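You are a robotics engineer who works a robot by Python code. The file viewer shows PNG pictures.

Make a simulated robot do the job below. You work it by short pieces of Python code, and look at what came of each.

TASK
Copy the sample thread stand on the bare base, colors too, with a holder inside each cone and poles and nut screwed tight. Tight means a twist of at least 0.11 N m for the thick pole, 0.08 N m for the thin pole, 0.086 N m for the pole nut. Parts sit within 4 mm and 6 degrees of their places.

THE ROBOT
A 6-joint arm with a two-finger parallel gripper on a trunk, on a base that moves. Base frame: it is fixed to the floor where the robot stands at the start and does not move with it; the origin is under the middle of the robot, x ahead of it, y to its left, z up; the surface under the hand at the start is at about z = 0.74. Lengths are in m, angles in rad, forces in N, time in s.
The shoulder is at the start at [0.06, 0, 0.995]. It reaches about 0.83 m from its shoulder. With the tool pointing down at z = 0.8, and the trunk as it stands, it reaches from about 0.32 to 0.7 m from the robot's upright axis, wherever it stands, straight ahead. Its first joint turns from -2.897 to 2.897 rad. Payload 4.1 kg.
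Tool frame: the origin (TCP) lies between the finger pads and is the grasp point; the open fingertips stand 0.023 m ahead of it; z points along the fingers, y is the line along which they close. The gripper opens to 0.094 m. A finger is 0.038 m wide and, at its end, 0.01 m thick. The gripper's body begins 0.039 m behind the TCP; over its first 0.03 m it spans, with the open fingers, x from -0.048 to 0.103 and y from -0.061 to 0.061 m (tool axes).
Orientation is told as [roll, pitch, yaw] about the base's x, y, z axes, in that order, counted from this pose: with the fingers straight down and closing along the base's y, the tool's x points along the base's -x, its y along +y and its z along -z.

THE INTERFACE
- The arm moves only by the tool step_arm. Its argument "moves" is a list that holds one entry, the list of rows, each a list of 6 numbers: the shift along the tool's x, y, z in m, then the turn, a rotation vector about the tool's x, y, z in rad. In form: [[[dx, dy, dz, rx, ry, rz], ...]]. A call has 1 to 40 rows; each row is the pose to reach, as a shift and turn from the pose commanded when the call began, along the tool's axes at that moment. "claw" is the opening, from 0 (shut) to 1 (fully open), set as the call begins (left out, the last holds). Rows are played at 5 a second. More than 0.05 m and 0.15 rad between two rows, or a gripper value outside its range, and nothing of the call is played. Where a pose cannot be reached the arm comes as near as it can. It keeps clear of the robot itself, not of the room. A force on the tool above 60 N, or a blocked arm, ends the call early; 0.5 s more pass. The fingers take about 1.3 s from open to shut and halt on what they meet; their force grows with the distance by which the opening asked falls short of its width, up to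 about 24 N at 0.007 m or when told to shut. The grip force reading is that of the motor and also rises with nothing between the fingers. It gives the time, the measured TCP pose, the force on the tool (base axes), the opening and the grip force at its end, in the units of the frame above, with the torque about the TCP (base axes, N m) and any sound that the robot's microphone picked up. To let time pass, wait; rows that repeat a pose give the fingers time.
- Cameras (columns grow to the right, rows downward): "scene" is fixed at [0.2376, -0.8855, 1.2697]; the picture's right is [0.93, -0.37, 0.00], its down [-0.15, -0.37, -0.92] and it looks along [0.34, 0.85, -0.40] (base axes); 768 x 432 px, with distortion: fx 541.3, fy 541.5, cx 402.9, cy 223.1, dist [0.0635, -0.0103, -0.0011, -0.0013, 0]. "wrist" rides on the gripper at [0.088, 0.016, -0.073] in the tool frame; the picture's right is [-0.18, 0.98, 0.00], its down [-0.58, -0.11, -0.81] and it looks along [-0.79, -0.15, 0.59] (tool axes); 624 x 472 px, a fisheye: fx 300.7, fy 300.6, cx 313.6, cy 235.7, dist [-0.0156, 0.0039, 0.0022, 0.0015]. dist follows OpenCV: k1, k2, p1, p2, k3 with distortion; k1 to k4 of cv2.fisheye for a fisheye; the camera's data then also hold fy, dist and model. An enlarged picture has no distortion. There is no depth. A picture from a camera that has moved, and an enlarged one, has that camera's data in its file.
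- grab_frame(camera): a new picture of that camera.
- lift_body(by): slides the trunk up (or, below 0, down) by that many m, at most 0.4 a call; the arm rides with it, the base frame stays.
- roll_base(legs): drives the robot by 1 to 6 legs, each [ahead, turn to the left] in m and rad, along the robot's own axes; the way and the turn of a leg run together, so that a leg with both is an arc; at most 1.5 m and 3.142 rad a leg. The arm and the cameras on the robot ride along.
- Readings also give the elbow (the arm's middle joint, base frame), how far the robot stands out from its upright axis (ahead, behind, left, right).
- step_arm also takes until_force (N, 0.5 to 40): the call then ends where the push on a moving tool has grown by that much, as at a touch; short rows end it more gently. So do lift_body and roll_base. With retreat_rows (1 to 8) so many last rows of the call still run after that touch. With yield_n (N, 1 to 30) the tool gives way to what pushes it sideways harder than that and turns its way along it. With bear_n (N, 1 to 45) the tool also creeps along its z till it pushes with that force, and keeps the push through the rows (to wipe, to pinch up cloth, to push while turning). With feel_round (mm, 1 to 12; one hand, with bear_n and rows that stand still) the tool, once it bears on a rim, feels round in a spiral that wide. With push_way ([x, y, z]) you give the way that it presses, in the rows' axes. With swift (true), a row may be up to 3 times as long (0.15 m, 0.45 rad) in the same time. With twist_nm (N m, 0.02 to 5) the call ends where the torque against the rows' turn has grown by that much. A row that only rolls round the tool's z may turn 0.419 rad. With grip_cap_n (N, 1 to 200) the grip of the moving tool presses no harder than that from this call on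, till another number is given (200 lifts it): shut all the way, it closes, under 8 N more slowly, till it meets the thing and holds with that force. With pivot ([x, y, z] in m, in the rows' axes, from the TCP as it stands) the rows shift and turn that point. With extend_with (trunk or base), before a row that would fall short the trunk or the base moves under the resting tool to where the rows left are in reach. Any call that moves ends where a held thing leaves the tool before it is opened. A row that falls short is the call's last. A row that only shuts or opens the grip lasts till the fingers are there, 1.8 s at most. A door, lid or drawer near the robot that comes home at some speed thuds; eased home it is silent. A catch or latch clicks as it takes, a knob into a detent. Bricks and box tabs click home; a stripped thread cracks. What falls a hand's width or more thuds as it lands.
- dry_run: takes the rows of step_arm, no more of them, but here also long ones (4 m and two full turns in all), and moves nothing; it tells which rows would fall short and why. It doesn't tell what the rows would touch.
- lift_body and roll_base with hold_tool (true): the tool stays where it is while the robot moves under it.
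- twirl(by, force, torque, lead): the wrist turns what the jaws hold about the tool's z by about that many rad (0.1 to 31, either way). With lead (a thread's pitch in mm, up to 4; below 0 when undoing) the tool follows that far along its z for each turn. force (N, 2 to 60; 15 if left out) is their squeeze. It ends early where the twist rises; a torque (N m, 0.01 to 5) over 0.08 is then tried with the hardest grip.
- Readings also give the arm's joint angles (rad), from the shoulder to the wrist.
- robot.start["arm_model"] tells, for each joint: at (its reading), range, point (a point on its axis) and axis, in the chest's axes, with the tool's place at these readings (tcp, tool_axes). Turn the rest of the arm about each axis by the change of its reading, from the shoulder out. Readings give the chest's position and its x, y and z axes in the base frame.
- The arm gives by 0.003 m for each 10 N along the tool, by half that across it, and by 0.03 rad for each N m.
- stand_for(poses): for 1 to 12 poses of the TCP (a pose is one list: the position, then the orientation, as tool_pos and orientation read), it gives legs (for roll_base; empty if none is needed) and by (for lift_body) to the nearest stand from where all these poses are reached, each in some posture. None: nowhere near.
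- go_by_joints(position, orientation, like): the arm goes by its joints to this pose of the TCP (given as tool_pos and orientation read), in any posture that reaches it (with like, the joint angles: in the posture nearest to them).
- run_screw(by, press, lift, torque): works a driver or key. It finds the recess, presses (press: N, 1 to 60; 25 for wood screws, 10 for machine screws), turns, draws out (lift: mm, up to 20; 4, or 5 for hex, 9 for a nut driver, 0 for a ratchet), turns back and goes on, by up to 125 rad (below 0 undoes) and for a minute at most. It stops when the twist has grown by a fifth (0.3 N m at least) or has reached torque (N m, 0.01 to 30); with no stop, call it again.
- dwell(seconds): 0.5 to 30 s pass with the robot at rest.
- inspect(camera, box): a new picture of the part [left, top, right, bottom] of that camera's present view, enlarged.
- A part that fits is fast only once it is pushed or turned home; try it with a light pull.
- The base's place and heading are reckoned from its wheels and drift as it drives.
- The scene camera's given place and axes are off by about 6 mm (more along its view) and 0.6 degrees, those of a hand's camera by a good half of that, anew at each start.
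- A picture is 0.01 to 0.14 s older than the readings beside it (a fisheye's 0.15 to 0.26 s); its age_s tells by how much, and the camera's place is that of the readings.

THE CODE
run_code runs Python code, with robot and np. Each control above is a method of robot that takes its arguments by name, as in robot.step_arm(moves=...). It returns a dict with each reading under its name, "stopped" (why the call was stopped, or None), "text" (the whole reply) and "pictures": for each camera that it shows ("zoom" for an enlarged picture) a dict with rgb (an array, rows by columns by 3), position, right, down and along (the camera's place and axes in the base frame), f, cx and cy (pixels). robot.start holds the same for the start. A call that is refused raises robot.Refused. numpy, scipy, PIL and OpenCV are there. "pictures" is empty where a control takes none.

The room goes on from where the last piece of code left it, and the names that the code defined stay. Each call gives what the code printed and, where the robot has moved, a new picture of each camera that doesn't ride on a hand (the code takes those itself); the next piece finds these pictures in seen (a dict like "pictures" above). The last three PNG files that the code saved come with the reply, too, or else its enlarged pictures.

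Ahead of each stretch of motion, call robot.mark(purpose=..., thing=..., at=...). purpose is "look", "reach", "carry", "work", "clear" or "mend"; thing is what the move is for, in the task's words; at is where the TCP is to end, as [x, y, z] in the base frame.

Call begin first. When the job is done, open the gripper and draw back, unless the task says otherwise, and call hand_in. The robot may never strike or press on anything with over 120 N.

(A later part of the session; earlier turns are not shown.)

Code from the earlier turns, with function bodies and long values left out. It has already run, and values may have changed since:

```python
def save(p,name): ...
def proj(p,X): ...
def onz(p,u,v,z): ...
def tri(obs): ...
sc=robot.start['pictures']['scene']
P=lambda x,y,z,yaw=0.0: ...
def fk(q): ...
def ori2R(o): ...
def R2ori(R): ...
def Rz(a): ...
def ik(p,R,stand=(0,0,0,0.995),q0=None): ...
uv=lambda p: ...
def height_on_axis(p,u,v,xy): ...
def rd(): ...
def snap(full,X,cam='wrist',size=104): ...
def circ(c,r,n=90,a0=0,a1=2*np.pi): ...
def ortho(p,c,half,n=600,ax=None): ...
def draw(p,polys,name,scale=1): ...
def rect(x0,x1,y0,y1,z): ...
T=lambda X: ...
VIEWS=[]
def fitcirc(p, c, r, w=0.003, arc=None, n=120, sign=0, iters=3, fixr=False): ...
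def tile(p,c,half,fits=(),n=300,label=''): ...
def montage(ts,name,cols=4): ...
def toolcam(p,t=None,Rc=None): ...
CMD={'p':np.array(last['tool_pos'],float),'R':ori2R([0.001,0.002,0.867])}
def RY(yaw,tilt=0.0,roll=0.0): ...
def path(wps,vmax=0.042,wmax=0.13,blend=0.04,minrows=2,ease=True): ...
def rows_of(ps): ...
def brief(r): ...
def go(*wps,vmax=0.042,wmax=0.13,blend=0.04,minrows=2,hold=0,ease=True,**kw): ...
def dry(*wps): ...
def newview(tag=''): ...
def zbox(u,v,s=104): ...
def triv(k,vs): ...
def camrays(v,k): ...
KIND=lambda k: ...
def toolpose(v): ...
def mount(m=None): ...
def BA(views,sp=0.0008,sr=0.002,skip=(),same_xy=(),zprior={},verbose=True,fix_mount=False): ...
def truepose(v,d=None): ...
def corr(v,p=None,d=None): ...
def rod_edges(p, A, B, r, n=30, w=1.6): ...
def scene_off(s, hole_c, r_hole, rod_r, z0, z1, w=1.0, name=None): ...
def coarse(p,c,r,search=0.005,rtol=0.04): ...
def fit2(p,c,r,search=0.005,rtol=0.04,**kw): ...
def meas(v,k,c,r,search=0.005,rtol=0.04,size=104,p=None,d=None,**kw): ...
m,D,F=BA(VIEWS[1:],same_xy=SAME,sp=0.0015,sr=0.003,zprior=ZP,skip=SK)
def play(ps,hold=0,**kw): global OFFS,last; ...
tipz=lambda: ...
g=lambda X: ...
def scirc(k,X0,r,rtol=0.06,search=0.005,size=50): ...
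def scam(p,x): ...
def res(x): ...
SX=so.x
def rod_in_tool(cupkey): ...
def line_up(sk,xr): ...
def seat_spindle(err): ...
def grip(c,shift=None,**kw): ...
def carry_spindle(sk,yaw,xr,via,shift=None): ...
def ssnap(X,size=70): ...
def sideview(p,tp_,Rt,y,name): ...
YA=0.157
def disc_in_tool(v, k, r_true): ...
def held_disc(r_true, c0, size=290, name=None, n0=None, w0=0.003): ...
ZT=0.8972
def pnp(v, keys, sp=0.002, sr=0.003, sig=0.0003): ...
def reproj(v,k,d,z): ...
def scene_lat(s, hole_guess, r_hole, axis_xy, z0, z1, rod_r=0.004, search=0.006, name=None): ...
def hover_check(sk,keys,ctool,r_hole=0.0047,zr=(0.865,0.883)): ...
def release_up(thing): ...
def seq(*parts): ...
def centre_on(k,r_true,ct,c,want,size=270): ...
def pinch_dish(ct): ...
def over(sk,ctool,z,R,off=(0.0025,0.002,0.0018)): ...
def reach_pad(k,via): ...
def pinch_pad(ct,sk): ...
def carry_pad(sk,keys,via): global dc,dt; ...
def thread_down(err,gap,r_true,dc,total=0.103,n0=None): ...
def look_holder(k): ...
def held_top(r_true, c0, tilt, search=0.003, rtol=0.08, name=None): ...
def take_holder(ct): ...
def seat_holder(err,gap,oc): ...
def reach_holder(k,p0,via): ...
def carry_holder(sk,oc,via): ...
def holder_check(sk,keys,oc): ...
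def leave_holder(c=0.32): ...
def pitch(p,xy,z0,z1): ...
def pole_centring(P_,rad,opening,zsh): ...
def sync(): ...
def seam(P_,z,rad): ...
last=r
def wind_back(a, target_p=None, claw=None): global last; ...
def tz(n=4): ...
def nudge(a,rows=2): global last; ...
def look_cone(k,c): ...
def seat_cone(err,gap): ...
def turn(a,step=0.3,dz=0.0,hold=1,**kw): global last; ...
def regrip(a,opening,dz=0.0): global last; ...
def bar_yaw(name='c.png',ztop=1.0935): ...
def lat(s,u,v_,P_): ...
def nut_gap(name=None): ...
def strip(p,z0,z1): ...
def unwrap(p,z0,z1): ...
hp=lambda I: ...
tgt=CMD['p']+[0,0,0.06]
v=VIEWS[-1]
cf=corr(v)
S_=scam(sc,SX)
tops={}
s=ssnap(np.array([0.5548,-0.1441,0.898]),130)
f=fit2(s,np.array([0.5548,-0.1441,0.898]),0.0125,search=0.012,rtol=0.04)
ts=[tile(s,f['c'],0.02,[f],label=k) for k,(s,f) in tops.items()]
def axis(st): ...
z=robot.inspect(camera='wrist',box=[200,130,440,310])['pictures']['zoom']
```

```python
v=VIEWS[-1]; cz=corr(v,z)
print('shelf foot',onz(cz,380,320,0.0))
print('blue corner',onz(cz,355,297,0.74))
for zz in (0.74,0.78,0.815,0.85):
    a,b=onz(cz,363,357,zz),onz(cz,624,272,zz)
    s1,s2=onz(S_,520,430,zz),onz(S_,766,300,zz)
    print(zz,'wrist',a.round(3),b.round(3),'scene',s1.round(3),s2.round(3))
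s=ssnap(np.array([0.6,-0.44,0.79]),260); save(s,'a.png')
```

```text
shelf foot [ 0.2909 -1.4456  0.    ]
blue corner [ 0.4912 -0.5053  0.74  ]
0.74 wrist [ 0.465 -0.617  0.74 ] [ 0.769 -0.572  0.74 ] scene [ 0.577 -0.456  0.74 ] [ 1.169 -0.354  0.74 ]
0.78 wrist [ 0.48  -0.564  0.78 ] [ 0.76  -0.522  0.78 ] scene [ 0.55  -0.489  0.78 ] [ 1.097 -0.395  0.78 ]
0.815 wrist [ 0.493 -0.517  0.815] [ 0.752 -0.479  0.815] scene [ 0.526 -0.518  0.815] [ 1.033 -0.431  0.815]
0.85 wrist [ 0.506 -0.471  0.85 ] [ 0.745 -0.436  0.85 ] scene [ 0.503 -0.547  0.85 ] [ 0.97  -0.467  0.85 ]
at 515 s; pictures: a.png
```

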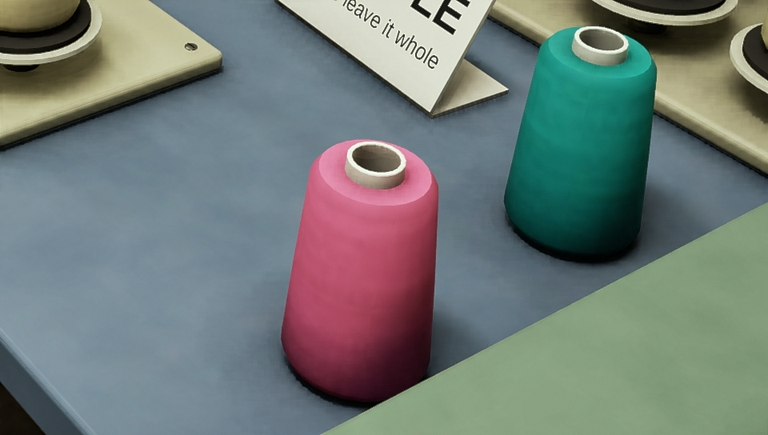

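```python
def simlegs(legs,st):
    x,y,h=st
    for L,t in legs:
        c=L*np.sinc(t/2/np.pi); x+=c*np.cos(h+t/2); y+=c*np.sin(h+t/2); h+=t
    return np.array([x,y,h])
st0=np.array(last['robot x, y, heading']); legs=[[-0.05,0.66],[-0.28,0.0],[-0.05,-0.80]]
st1=simlegs(legs,st0); rel=Rz(-st0[2])@(np.array(last['tool_pos'])-[st0[0],st0[1],0]); tp1=Rz(st1[2])@rel+[st1[0],st1[1],0]
print(st1,axis(st1),tp1)
OLD=dict(tp=np.array(last['tool_pos']),ori=np.array(last['orientation']),cmd=dict(CMD),st=st0)
robot.mark(purpose='reach',thing='pink cone',at=[float(x) for x in tp1])
r=robot.roll_base(legs=legs); last=r; print(r['text'])
```

```text
[ 0.1018 -0.1903  0.727 ] [ 0.1466 -0.1504] [ 0.539  -0.453   1.1807]
time_s: 520.8
tool_pos: [0.532, -0.4556, 1.1802]
orientation: [0.007, 0.002, -1.921]
ft_force: [-0.1, 0.2, 0.4]
ft_torque: [0.04, -0.03, -0.02]
opening: 0.0468
finger_force: 0.0
joint angles: [1.379, 0.405, 0.0, 1.185, 0.002, 1.546, 1.257]
elbow: [0.2615, -0.2488, 1.3275]
trunk travel left (down, up): [-0.485, 0.105]
robot x, y, heading: [0.0944, -0.1906, 0.712]
stands out: [0.267, 0.263, 0.279, 0.541]
chest position: [0.0959, -0.1915, 1.0543]
chest axes: [[0.7546, 0.6561, 0.0], [-0.6561, 0.7546, 0.0], [0.0, 0.0, 1.0]]
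at 521 s; pictures: scene
```

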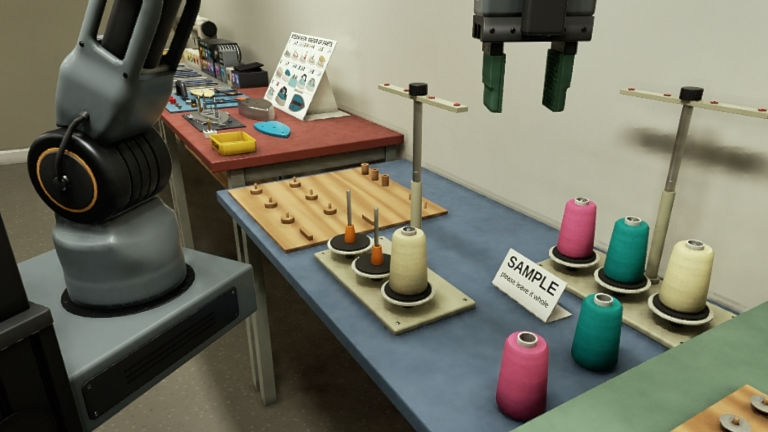

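```python
dh=np.arctan2(0.6561,0.7546)-np.arctan2(0.761,0.6488)
CMD['p']=Rz(dh)@(OLD['cmd']['p']-[0.1525,0.1771,0])+[0.0959,-0.1915,0]; CMD['R']=Rz(dh)@OLD['cmd']['R']
print(dh,CMD['p'],R2ori(CMD['R']),np.array(last['tool_pos'])-CMD['p'])
stB=(0.0959,-0.1915,0.7157,1.055)
for tl in (-0.17,-0.22):
  for nm,p_,R_ in [('pink',(0.604,-0.418,0.83),RY(0.0,tl)),('pinkup',(0.59,-0.415,1.01),RY(0.0,tl)),('teal',(0.77,-0.38,0.83),RY(-0.2,tl)),('tealup',(0.74,-0.375,0.95),RY(-0.2,tl)),('S3up',(0.54,-0.144,1.01),RY(YA,tl)),('S1up',(0.5206,0.0741,1.0),RY(YA,tl)),('S1',(0.5206,0.0741,0.877),RY(YA,tl)),('S2up',(0.5377,-0.0351,1.0),RY(YA,tl)),('S2',(0.5377,-0.0351,0.877),RY(YA,tl))]:
        q,e=ik(p_,R_,stand=stB); print(tl,nm,q.round(2),round(e,4))
v=newview('B0'); save(v['full'],'b.png')
print(seen['scene']['position'],sc['position'])
```

```text
-0.1491287153556451 [ 0.5359 -0.4558  1.1773] [ 0.      0.     -1.9191] [-0.0039  0.0002  0.0029]
-0.17 pink [ 1.27  0.85  0.    1.57  0.16  0.58 -0.68] 0.0
-0.17 pinkup [ 1.28  0.5   0.    1.57  0.11  0.94 -0.62] 0.0
-0.17 teal [ 1.07  1.34  0.    0.6   0.03  1.03 -0.17] 0.0
-0.17 tealup [ 1.08  0.98  0.    0.92  0.03  1.07 -0.18] 0.0
-0.17 S3up [ 0.71  0.14  0.    2.08  0.04  0.75 -0.17] 0.0
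-0.17 S1up [ 0.15  0.28  0.    1.92 -0.1   0.78  0.47] 0.0
-0.17 S1 [ 0.15  0.53  0.    1.99 -0.15  0.46  0.54] 0.0
-0.17 S2up [ 0.42  0.2   0.    2.04 -0.04  0.74  0.16] 0.0
-0.17 S2 [ 0.42  0.47  0.    2.11 -0.06  0.39  0.19] 0.0
-0.22 pink [ 1.28  0.84  0.    1.61  0.23  0.52 -0.75] 0.0
-0.22 pinkup [ 1.29  0.48  0.    1.6   0.15  0.88 -0.66] 0.0
-0.22 teal [ 1.07  1.28  0.    0.72  0.04  0.92 -0.18] 0.0
-0.22 tealup [ 1.08  0.94  0.    1.    0.04  0.99 -0.19] 0.0
-0.22 S3up [ 0.71  0.12  0.    2.11  0.05  0.69 -0.19] 0.0
-0.22 S1up [ 0.14  0.26  0.    1.96 -0.13  0.73  0.51] 0.0
-0.22 S1 [ 0.14  0.52  0.    2.02 -0.23  0.41  0.62] 0.0
-0.22 S2up [ 0.42  0.18  0.    2.07 -0.05  0.67  0.18] 0.0
-0.22 S2 [ 0.42  0.46  0.    2.14 -0.1   0.33  0.23] 0.0
cam in tool(meas) [ 88.8  14.8 -72.7] cam in cmd [ 87.5  10.7 -75.9] rot [-1.7 -5.  -2.8]
[ 0.2376 -0.8855  1.2697] [ 0.2376 -0.8855  1.2697]
at 521 s; pictures: b.png
```

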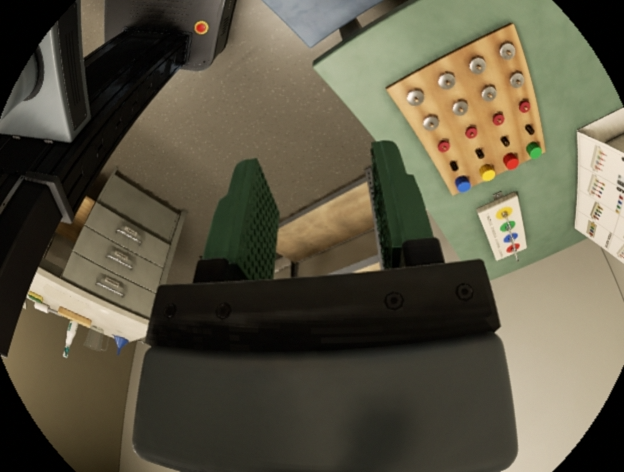

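```python
TL=-0.18; RP=RY(YA,TL); pk=np.array([0.603,-0.417,0.852])
tgt=pk+[0.002,0.002,0.048]
robot.mark(purpose='reach',thing='pink cone',at=[0.603,-0.417,0.831])
go((tgt+[-0.01,0,0.06],RY(YA-0.25,TL)),(tgt,RP),wmax=0.138,hold=2,claw=0.88)
v=newview('pink'); save(v['full'],'b.png')
ts=[meas(v,'pink',pk,0.0125,search=0.02,rtol=0.06,size=130),meas(v,'teal',np.array([0.762,-0.376,0.852]),0.0125,search=0.025,rtol=0.06)]
montage(ts,'a.png',cols=2)
```

```text
t 524.8 pos [0.6026, -0.416, 0.9021] ori [-0.002, -0.18, 0.152] F [0.3, 0.0, 0.2] T [0.0, 0.03, 0.05] open 0.0824 grip 0.1 | meas-cmd [-2.4 -1.   2.1] [-2. -0. -5.] | stop None
   > mean force: [0.08, 0.09, -0.05]
   > joints allow a turn about the tool's z of: [3.84, -2.094]
cam in tool(meas) [ 89.1  17.6 -73.5] cam in cmd [ 91.1  17.7 -75.9] rot [-1.9 -1.1 -3.6]
pink [ 0.598  -0.4174  0.852 ] 0.01241 inl 0.95 score 0.98
teal [ 0.7538 -0.3787  0.852 ] 0.01274 inl 0.67 score 0.95
at 525 s; pictures: scene, b.png, a.png
```

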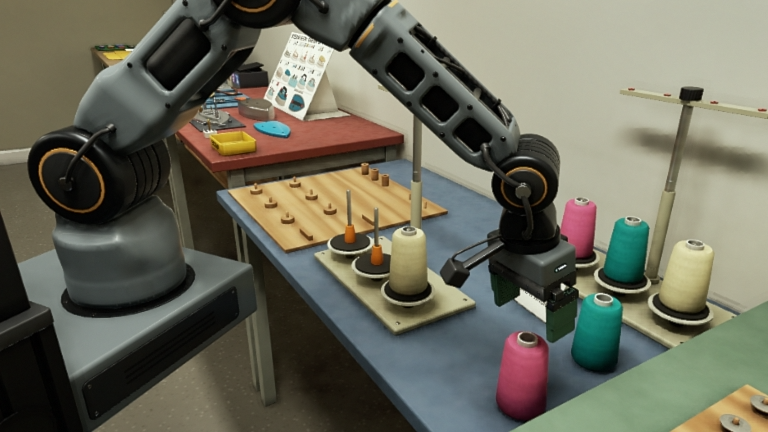

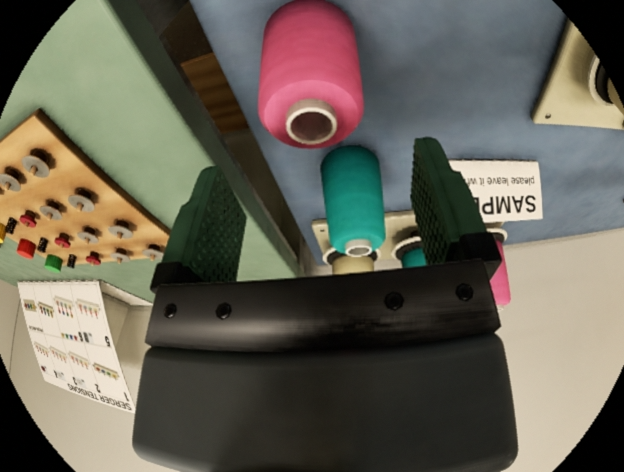

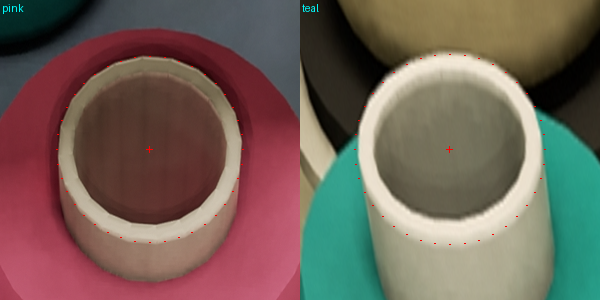

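```python
v=VIEWS[-1]
t3_=meas(v,'c3',F['c3'][0],0.0039,search=0.02,rtol=0.08)
meas(v,'ipink',v['m']['pink']['c'],0.0102,search=0.002,rtol=0.05)
tp_,Rt=truepose(v); top=v['m']['pink']['c']+[0.0006,0,-0.0006]
want=top+[0,0,-0.0215]; d=want-tp_; print('tp',tp_,'d',d)
p0=CMD['p'].copy()
go((p0+[d[0],d[1],-0.02],None),(p0+d,None),vmax=0.02,blend=0.01)
robot.mark(purpose='reach',thing='pink cone',at=[float(x) for x in want])
grip(0.0,grip_cap_n=200)
v=newview('pink_g'); save(v['full'],'b.png')
tp_,Rt=truepose(v); c0=Rt.T@(top-tp_); print('expected top in tool',c0)
cT,r_=held_top(0.0125,c0,TL,search=0.004,rtol=0.06,name='a.png')
```

```text
c3 [ 0.6536 -0.1688  0.7523] 0.00411 inl 0.65 score 0.94
ipink [ 0.5982 -0.4174  0.852 ] 0.01018 inl 0.79 score 0.85
tp [ 0.6013 -0.4147  0.9024] d [-0.0028 -0.0027 -0.0725]
t 526.5 pos [0.5994, -0.4186, 0.8294] ori [-0.002, -0.18, 0.152] F [0.9, -0.8, 0.1] T [-0.02, 0.0, 0.04] open 0.0824 grip 0.1 | meas-cmd [-2.8 -0.9  1.9] [-2. -0. -5.] | stop None
   > joints allow a turn about the tool's z of: [3.84, -2.094]
t 527.8 pos [0.5995, -0.4186, 0.8293] ori [-0.002, -0.18, 0.152] F [0.0, 1.3, 0.9] T [0.0, 0.01, 0.0] open 0.0566 grip 24.1 | meas-cmd [-2.7 -0.9  1.8] [-2. -0. -5.] | stop None
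   > mean force: [-0.38, 0.29, 0.37]
   > joints allow a turn about the tool's z of: [3.84, -2.094]
cam in tool(meas) [ 88.7  18.  -74.4] cam in cmd [ 91.1  18.2 -76.7] rot [-0.9 -1.9 -6. ]
expected top in tool [-0.0039 -0.0004 -0.0203]
held top [-0.0045 -0.0009 -0.0202] r 0.01135 score 0.48
at 528 s; pictures: scene, b.png, a.png
```

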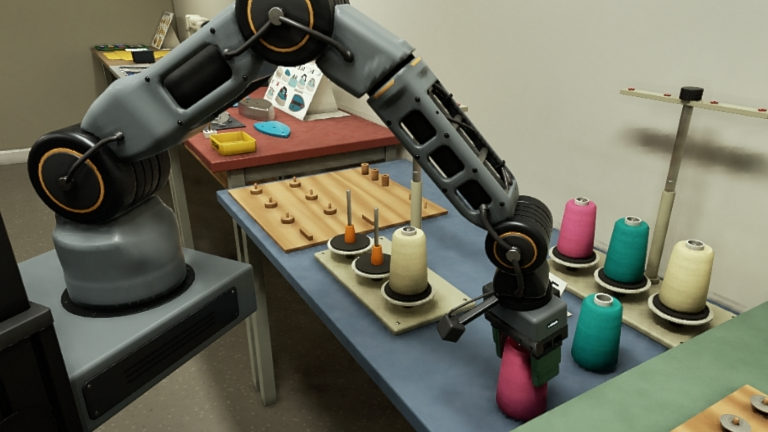

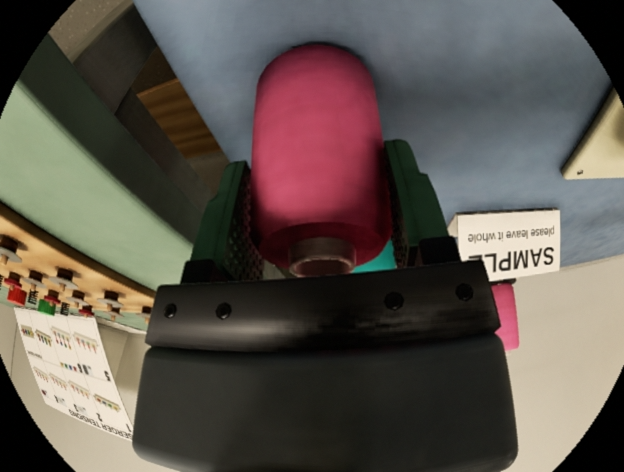

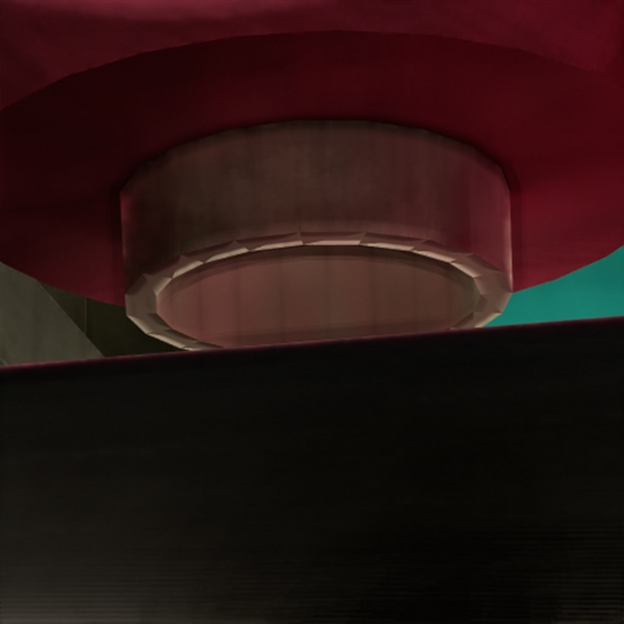

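```python
cB=Rt.T@(top-[0,0,0.112]-tp_); cB[1]=-0.0005; print('bottom in tool',cB, RP@cB)
AB=np.array([-0.002,0.0,0.0]); GAP=0.010
hov=over('t1',cB,ZT+GAP,RP,off=np.array([0.0030,0.0,-0.002])+AB); print('hover',hov)
p0=CMD['p'].copy(); fw=np.array([np.cos(YA),np.sin(YA),0])
w1=p0+[0,0,0.07]; w2=np.r_[0.560,-0.29,hov[2]+0.012]; w3=np.r_[F['t2'][0][:2]-0.012*fw[:2],hov[2]+0.012]
robot.mark(purpose='carry',thing='pink cone',at=[0.5186,0.0741,0.877])
go((w1,None),(w2,None),(w3,None),(hov,None),vmax=0.036,blend=0.05,hold=2)
v=newview('pink_h'); save(v['full'],'b.png')
s=ssnap(np.r_[F['t1'][0][:2],0.90],130); save(s,'c.png')
```

```text
bottom in tool [ 0.0164 -0.0005  0.0898] [ 0.0001 -0.0005 -0.0913]
hover [0.5215 0.0746 0.9965]
t 532.3 pos [0.5175, 0.0723, 0.998] ori [-0.004, -0.181, 0.16] F [0.1, -0.4, -1.6] T [-0.01, 0.02, -0.03] open 0.0566 grip 23.4 | meas-cmd [-4.  -2.3  1.5] [-4. -2.  2.] | stop None
   > mean force: [-0.15, 0.1, -1.4]
   > joints allow a turn about the tool's z of: [2.443, -3.491]
cam in tool(meas) [ 88.4  19.1 -72.7] cam in cmd [ 92.5  17.4 -74.7] rot [-2.6 -3.8  2.6]
at 532 s; pictures: scene, b.png, c.png
```

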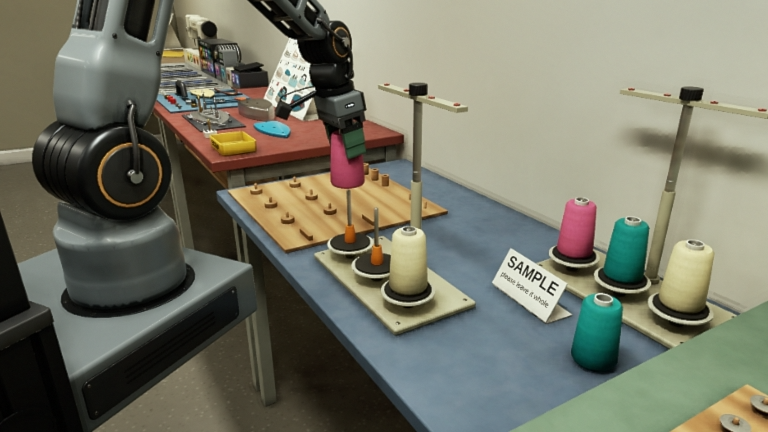

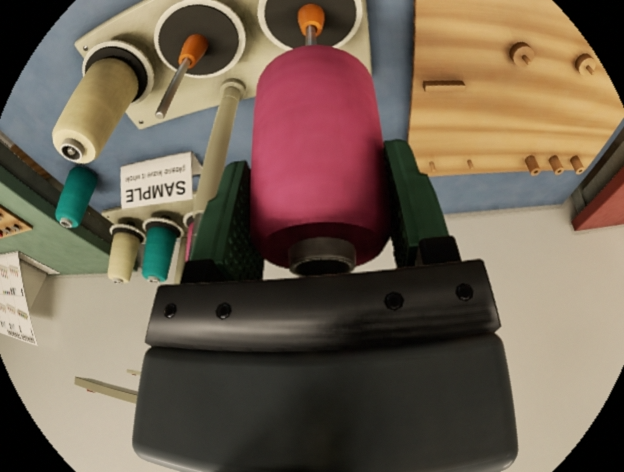

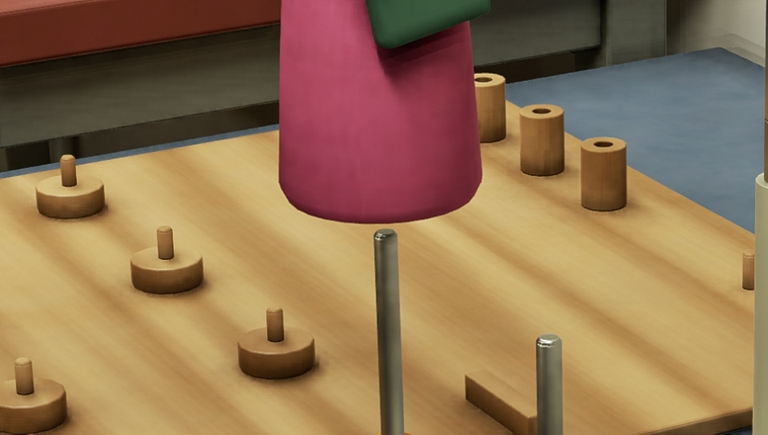

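```python
def cone_err(v,s,sk,keys):
    xy=F[sk][0][:2]
    a=rod_edges(s,np.r_[xy,0.922],np.r_[xy,0.958],0.0315,w=0.5); b=rod_edges(s,np.r_[xy,0.855],np.r_[xy,0.892],0.003,w=3.0)
    print('scene: cone off',a['off'],'rad',a['rad'],'n',a['n'].round(3),'| spindle off',b['off'],b['rad'])
    ts=[meas(v,k,F[k][0]+AB,F[k][1],search=0.008,rtol=0.08) for k in keys]; montage(ts,'a.png')
    d=pnp(v,keys,sp=0.006,sr=0.006); tp_,Rt=truepose(v,d); print('true tcp',tp_,'bottom',tp_+Rt@cB,'spindle',xy)
    return a,b,d,tp_+Rt@cB
F['K3']=(np.array([0.5548,-0.1441,0.898]),0.0125)
a,b,d,bot=cone_err(v,s,'t1',['t2','c3','c4','K3'])
cf=corr(v,d=d); draw(cf,[np.array([np.r_[F['t1'][0][:2],zz] for zz in np.linspace(0.79,0.897,8)]),bot+0.033*np.array([[np.cos(t),np.sin(t),0.1] for t in np.linspace(0,6.29,40)])],'b.png')
```

```text
scene: cone off [0.0009 0.0009] rad [0.0332 0.031 ] n [-0.956  0.292  0.   ] | spindle off [0. 0.] [0.0039 0.0039]
t2 [ 0.5357 -0.0359  0.8972] 0.0028 inl 0.64 score 0.75
c3 [ 0.6518 -0.1691  0.7523] 0.00398 inl 0.72 score 0.95
c4 [ 0.5134 -0.1909  0.7523] 0.0039 inl 0.52 score 0.92
K3 [ 0.5501 -0.1429  0.898 ] 0.01145 inl 0.49 score 0.71
pnp [ 2.2  1.3  1.2 -1.1  2.   3.8] cost 4.2
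true tcp [0.5191 0.0764 0.9991] bottom [0.5193 0.0755 0.9077] spindle [0.5206 0.0741]
at 532 s; pictures: a.png, b.png
```

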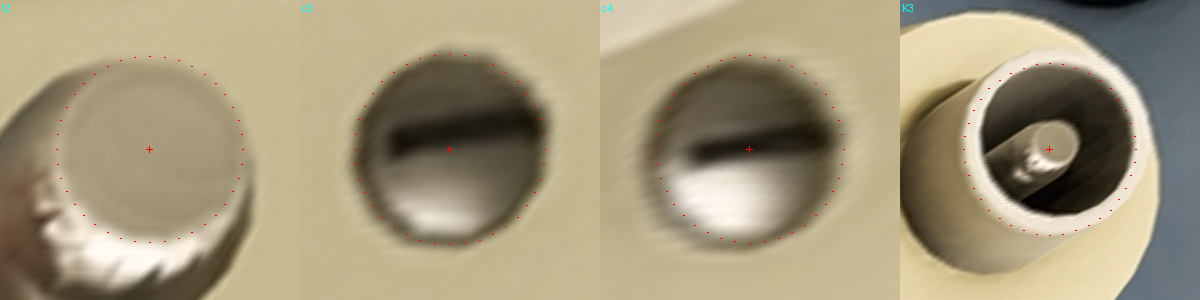

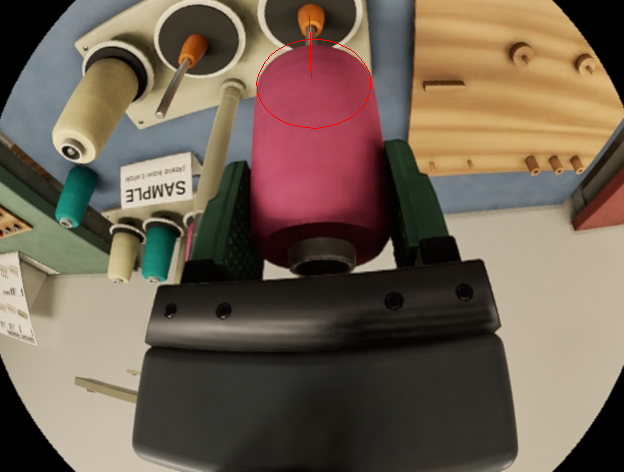

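```python
zb=seat_cone(np.array([-0.001,0.0013]),0.0105)
v=newview('pink_s'); save(v['full'],'b.png')
s=ssnap(np.r_[F['t1'][0][:2],0.82],150); save(s,'c.png')
```

```text
t 538.2 pos [0.5198, 0.0725, 0.8788] ori [-0.004, -0.183, 0.16] F [0.3, 0.1, 0.4] T [-0.01, -0.05, 0.02] open 0.0566 grip 23.8 | meas-cmd [-2.7 -0.8  2.1] [-3. -4.  2.] | stop stopped in row 26: the force on the tool changed by as much as was asked; the commanded pose now lies on the row's line, as far along as the tool got
   > joints allow a turn about the tool's z of: [2.443, -3.491]
   > stopped in row 26: the force on the tool changed by as much as was asked; the commanded pose now lies on the row's line, as far along as the tool got
base at 0.7878862404648264
cam in tool(meas) [ 87.9  18.  -73.5] cam in cmd [ 90.5  17.7 -75.7] rot [-1.5 -2.9  1.5]
at 538 s; pictures: scene, b.png, c.png
```

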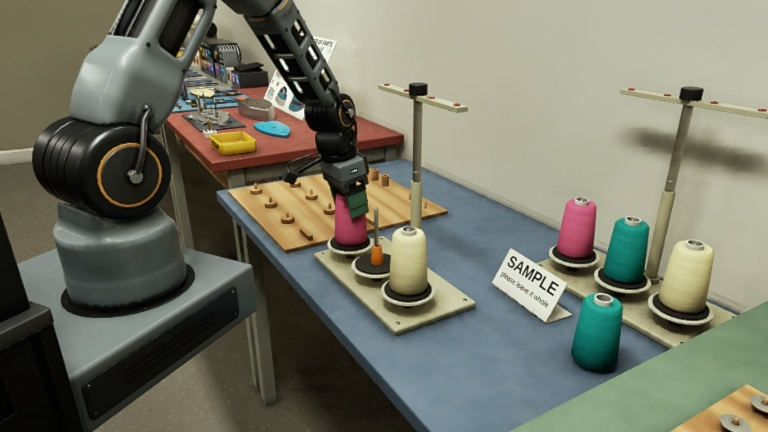

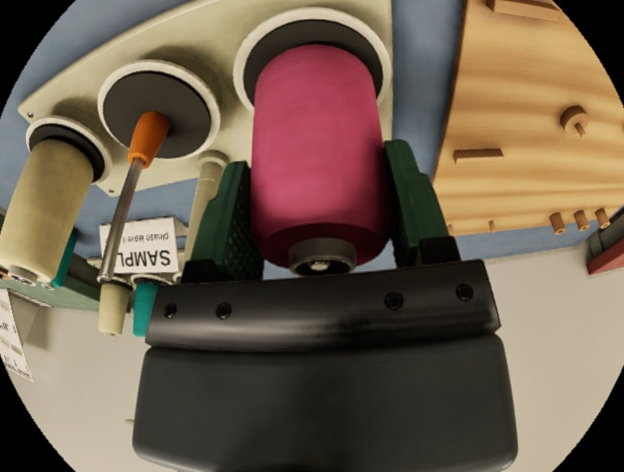

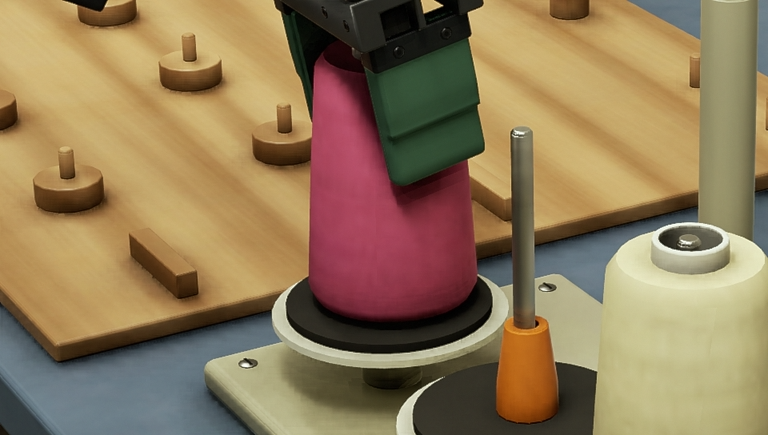

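```python
print('sample cream top',onz(S_,694,244,0.898))
tl_=np.array([0.757,-0.3772,0.852]); tgt=tl_+[0.003,0.001,0.046]
print(ik(tgt,RP,stand=stB),ik(tl_+[0.003,0,-0.022],RP,stand=stB))
p0=CMD['p'].copy()
robot.mark(purpose='clear',thing='pink cone',at=[float(x) for x in p0+[0,0,0.075]])
grip(0.88)
w1=p0+[-0.004,0,0.08]; w2=np.array([0.565,-0.29,0.957]); w3=tgt+[-0.02,0.008,0.03]
ps=path([(w1,None),(w2,None),(w3,None),(tgt,None)],vmax=0.04,blend=0.035)
print(len(ps),robot.dry_run(moves=[rows_of(ps)])['text'])
robot.mark(purpose='reach',thing='teal cone',at=[0.757,-0.377,0.83])
play(ps,hold=2)
v=newview('teal'); save(v['full'],'b.png')
ts=[meas(v,'teal',tl_,0.0125,search=0.012,rtol=0.06,size=130)]
ts.append(meas(v,'iteal',v['m']['teal']['c'],0.0102,search=0.002,rtol=0.05))
montage(ts,'a.png',cols=2)
```

```text
sample cream top [ 0.9385 -0.3638  0.898 ]
(array([ 1.0874,  1.156 ,  0.    ,  0.7467,  0.1022,  1.0852, -0.5695]), 3.558712571776298e-09) (array([ 1.0888,  1.2775,  0.    ,  0.7201,  0.1084,  0.991 , -0.5827]), 9.3474459169015e-13)
t 539.1 pos [0.5197, 0.0725, 0.8787] ori [-0.004, -0.181, 0.16] F [0.0, 0.1, -0.4] T [-0.02, 0.01, 0.0] open 0.0827 grip 0.2 | meas-cmd [-2.8 -0.8  2. ] [-4. -2.  2.] | stop None
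   > mean force: [0.07, -0.03, 0.18]
   > joints allow a turn about the tool's z of: [2.443, -3.491]
19 every row is in reach
t 543.4 pos [0.7568, -0.3779, 0.901] ori [-0.004, -0.181, 0.16] F [0.6, -0.8, -0.3] T [0.0, 0.0, 0.04] open 0.0827 grip 0.0 | meas-cmd [-3.2 -1.7  3. ] [-4. -2.  2.] | stop None
   > mean force: [-0.23, 0.18, 0.34]
   > joints allow a turn about the tool's z of: [3.491, -2.443]
cam in tool(meas) [ 88.7  18.9 -71.8] cam in cmd [ 91.6  17.7 -75.2] rot [-0.1 -1.8  1.9]
teal [ 0.7562 -0.3763  0.852 ] 0.01234 inl 0.93 score 0.97
iteal [ 0.7562 -0.3763  0.852 ] 0.00995 inl 0.92 score 0.83
at 543 s; pictures: scene, b.png, a.png
```

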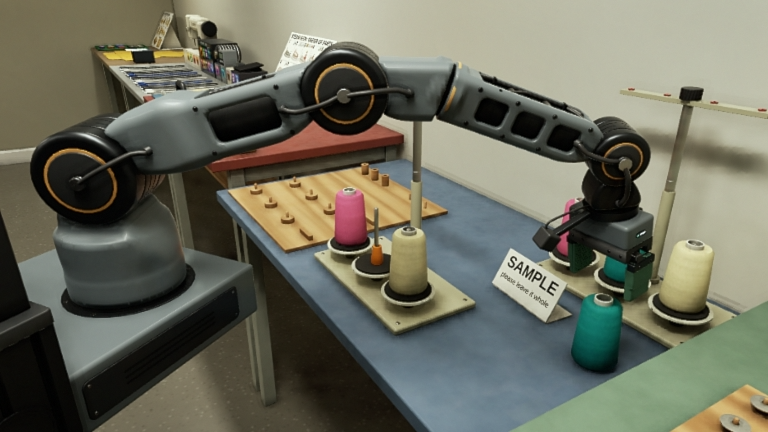

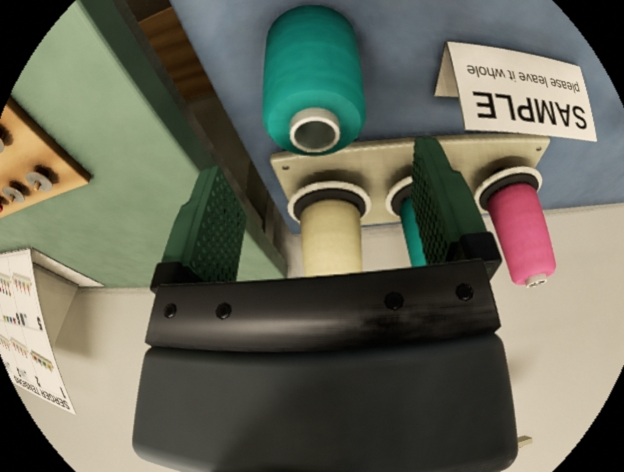

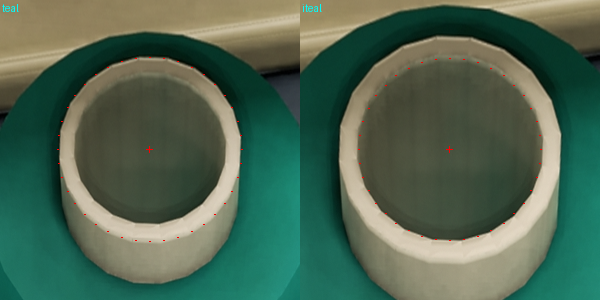

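```python
v=VIEWS[-1]; tp_,Rt=truepose(v); top=v['m']['teal']['c']+[0.0011,0.0002,-0.0011]
want=top+[0,0,-0.0215]; d=want-tp_; print('tp',tp_,'d',d)
p0=CMD['p'].copy()
robot.mark(purpose='reach',thing='teal cone',at=[float(x) for x in want])
go((p0+[d[0],d[1],-0.02],None),(p0+d,None),vmax=0.02,blend=0.01)
grip(0.0,grip_cap_n=200)
v=newview('teal_g'); save(v['full'],'b.png')
tp_,Rt=truepose(v); c0=Rt.T@(top-tp_); print('expected top in tool',c0)
cB=Rt.T@(top-[0,0,0.112]-tp_); print('bottom in tool',cB)
```

```text
tp [ 0.756  -0.3752  0.8997] d [ 0.0013 -0.0009 -0.0703]
t 544.9 pos [0.7581, -0.3798, 0.8315] ori [-0.004, -0.181, 0.16] F [0.6, -0.6, 0.1] T [-0.02, -0.02, -0.01] open 0.0827 grip 0.1 | meas-cmd [-3.2 -2.7  3.8] [-4. -2.  2.] | stop None
   > joints allow a turn about the tool's z of: [3.491, -2.269]
t 546.3 pos [0.7586, -0.3793, 0.8316] ori [-0.004, -0.183, 0.16] F [-0.1, 1.1, 0.8] T [0.01, -0.02, -0.01] open 0.0582 grip 24.6 | meas-cmd [-2.7 -2.2  3.9] [-3. -4.  2.] | stop None
   > mean force: [-0.03, 0.01, 0.14]
   > joints allow a turn about the tool's z of: [3.491, -2.269]
cam in tool(meas) [ 87.2  18.8 -71.8] cam in cmd [ 89.8  17.  -75.9] rot [-0.4 -3.8  1.3]
expected top in tool [-0.0019  0.0008 -0.0203]
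bottom in tool [0.0185 0.0009 0.0899]
at 546 s; pictures: scene, b.png
```

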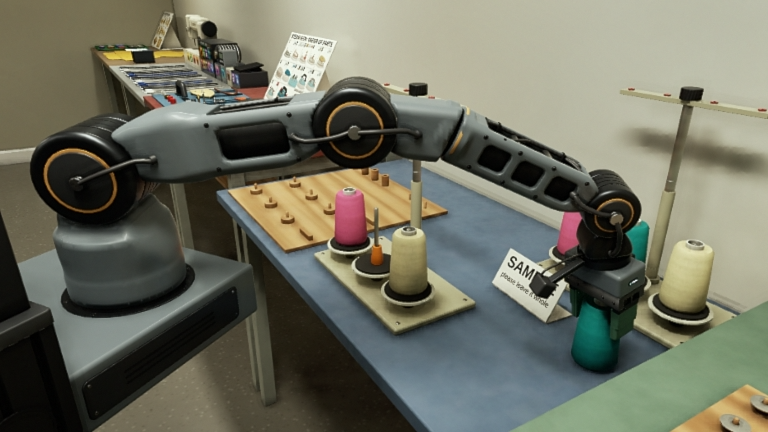

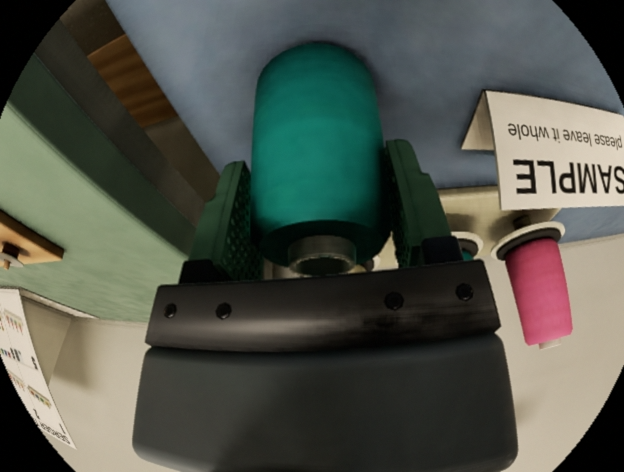

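```python
cB=np.array([0.0178,-0.0005,0.0899])
hov=over('t2',cB,ZT+GAP,RP,off=np.array([0.002,-0.0012,-0.002])); print('hover',hov)
p0=CMD['p'].copy()
w1=p0+[-0.003,0,0.06]; w2=np.r_[0.558,-0.315,hov[2]+0.014]; w3=np.r_[F['t3'][0][:2]-0.010*fw[:2],hov[2]+0.014]; w4=hov+[0.003,-0.025,0.010]
robot.mark(purpose='carry',thing='teal cone',at=[0.537,-0.036,0.878])
go((w1,None),(w2,None),(w3,None),(w4,None),(hov,None),vmax=0.036,blend=0.05,hold=2)
v=newview('teal_h'); save(v['full'],'b.png')
s=ssnap(np.r_[F['t2'][0][:2],0.90],130); save(s,'c.png')
a,b,d,bot=cone_err(v,s,'t2',['c2','c3','c4','boss'][:3])
```

```text
hover [ 0.541  -0.0356  0.9968]
t 550.7 pos [0.5374, -0.0357, 0.9982] ori [-0.004, -0.183, 0.16] F [0.2, 0.0, -1.1] T [0.04, -0.01, 0.0] open 0.0579 grip 24.1 | meas-cmd [-3.6 -0.1  1.4] [-3. -4.  2.] | stop None
   > mean force: [0.13, 0.72, -1.75]
   > joints allow a turn about the tool's z of: [2.793, -3.142]
cam in tool(meas) [ 88.6  16.5 -74. ] cam in cmd [ 92.1  17.  -75.7] rot [-0.5 -4.3  0.2]
scene: cone off [-0.0015 -0.0015] rad [0.033 0.031] n [-0.94   0.342  0.   ] | spindle off [-0.0002 -0.0002] [0.004 0.004]
c2 [0.6099 0.129  0.7523] 0.00403 inl 0.52 score 0.29
c3 [ 0.6519 -0.1701  0.7523] 0.00362 inl 0.62 score 0.72
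c4 [ 0.5132 -0.1918  0.7523] 0.00379 inl 0.8 score 0.95
pnp [ 1.1  2.2 -1.9 -7.1 -4.4  9.7] cost 3.1
true tcp [ 0.5377 -0.0334  0.9973] bottom [ 0.5372 -0.0349  0.9056] spindle [ 0.5377 -0.0351]
at 551 s; pictures: scene, b.png, c.png, a.png
```

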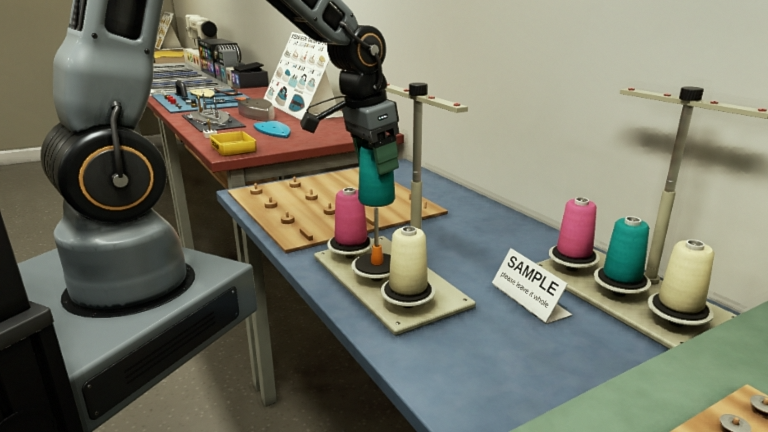

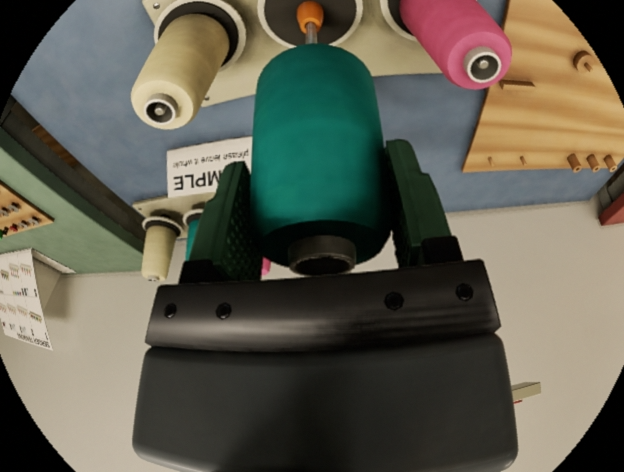

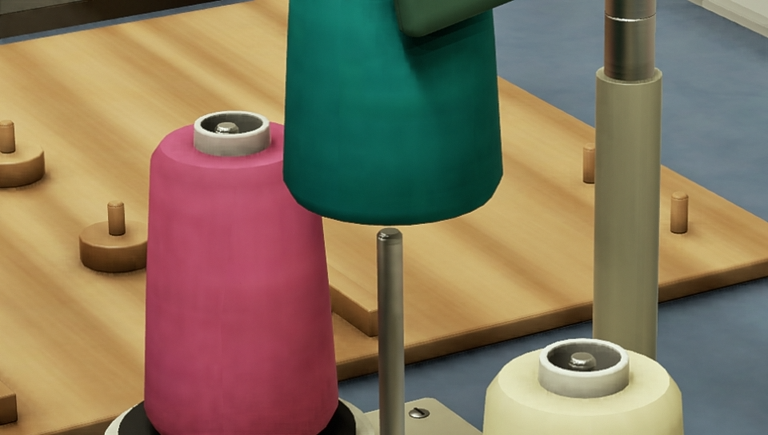

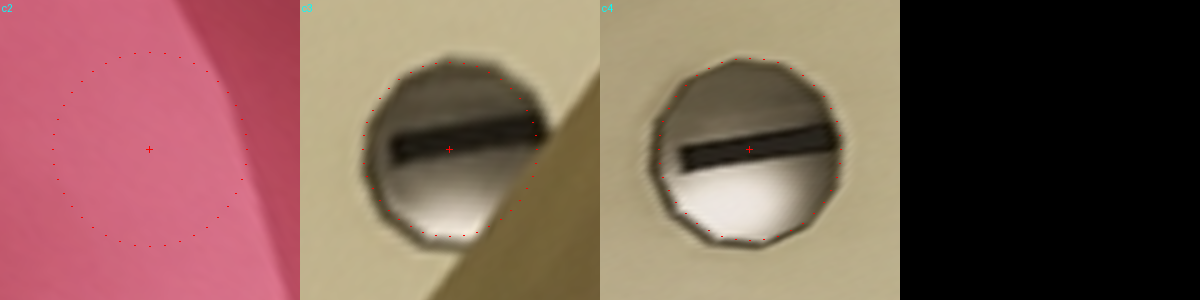

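```python
zb=seat_cone(np.array([0.0014,0.0008]),0.0105)
v=newview('teal_s'); save(v['full'],'b.png')
s=ssnap(np.r_[F['t2'][0][:2],0.83],170); save(s,'c.png')
```

```text
t 556.6 pos [0.5376, -0.0374, 0.8783] ori [-0.004, -0.183, 0.16] F [-0.3, 0.9, -0.2] T [0.03, -0.06, -0.04] open 0.0579 grip 23.4 | meas-cmd [-2.  -1.   1.9] [-3. -4.  2.] | stop stopped in row 26: the force on the tool changed by as much as was asked; the commanded pose now lies on the row's line, as far along as the tool got
   > joints allow a turn about the tool's z of: [2.793, -3.142]
   > stopped in row 26: the force on the tool changed by as much as was asked; the commanded pose now lies on the row's line, as far along as the tool got
base at 0.7872809003968114
cam in tool(meas) [ 88.5  17.5 -73.8] cam in cmd [ 90.5  16.8 -75.7] rot [-1.8 -6.2  1.3]
at 557 s; pictures: scene, b.png, c.png
```

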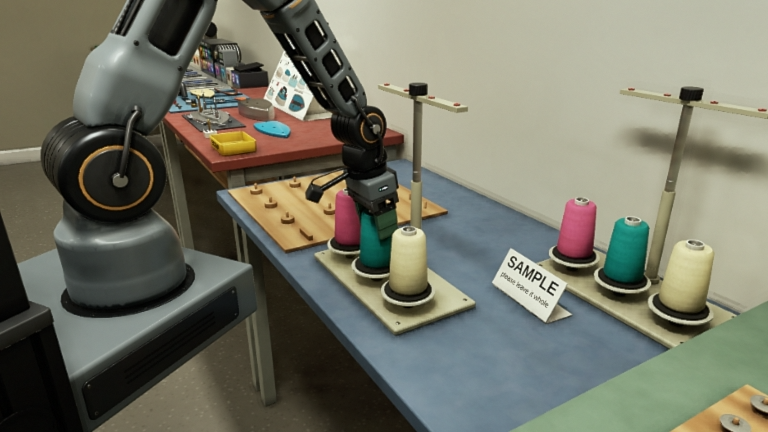

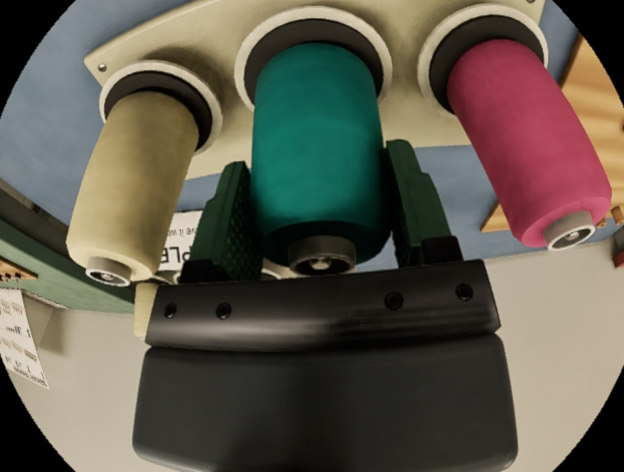

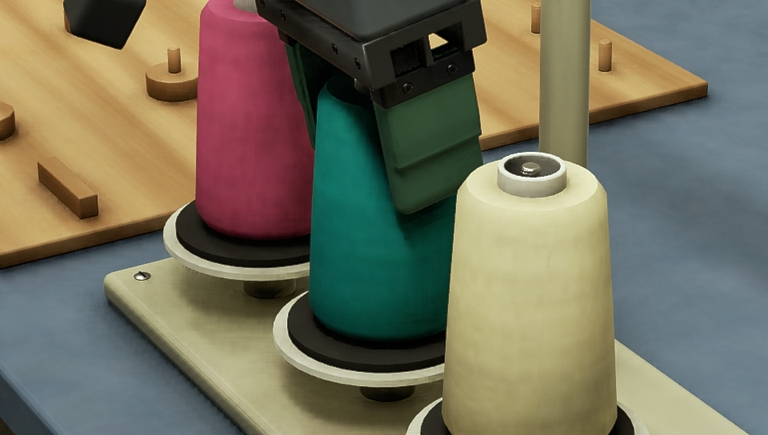

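```python
p0=CMD['p'].copy(); w1=p0+[-0.004,0,0.085]; w2=p0-0.085*fw+[0,0,0.16]
ps=path([(w1,None),(w2,None)],vmax=0.035,blend=0.03); print(robot.dry_run(moves=[rows_of(ps)])['text'])
robot.mark(purpose='clear',thing='teal cone',at=[float(x) for x in w2])
grip(0.82)
play(ps,hold=2)
v=newview('end'); save(v['full'],'b.png')
s=ssnap(np.r_[F['t2'][0][:2]+[0.02,0],0.83],260); save(s,'a.png')
s2=ssnap(np.array([0.93,-0.255,0.83]),280); save(s2,'c.png')
```

```text
every row is in reach
t 557.3 pos [0.5376, -0.0374, 0.8782] ori [-0.004, -0.183, 0.16] F [0.0, 0.0, -0.2] T [-0.01, 0.01, -0.01] open 0.0772 grip 0.0 | meas-cmd [-2.  -1.   1.8] [-3. -4.  2.] | stop None
   > mean force: [0.01, -0.02, 0.09]
   > joints allow a turn about the tool's z of: [2.793, -3.142]
t 559.4 pos [0.4529, -0.051, 1.0386] ori [-0.004, -0.183, 0.16] F [1.3, 0.9, 0.3] T [0.01, 0.01, 0.04] open 0.0772 grip 0.0 | meas-cmd [-2.7 -1.4  2.2] [-3. -4.  2.] | stop None
   > mean force: [-0.25, -0.22, -0.11]
   > joints allow a turn about the tool's z of: [2.793, -3.142]
cam in tool(meas) [ 88.8  18.  -72.3] cam in cmd [ 91.5  17.  -74.7] rot [ 1.1 -4.2  1.3]
at 559 s; pictures: scene, b.png, a.png, c.png
```

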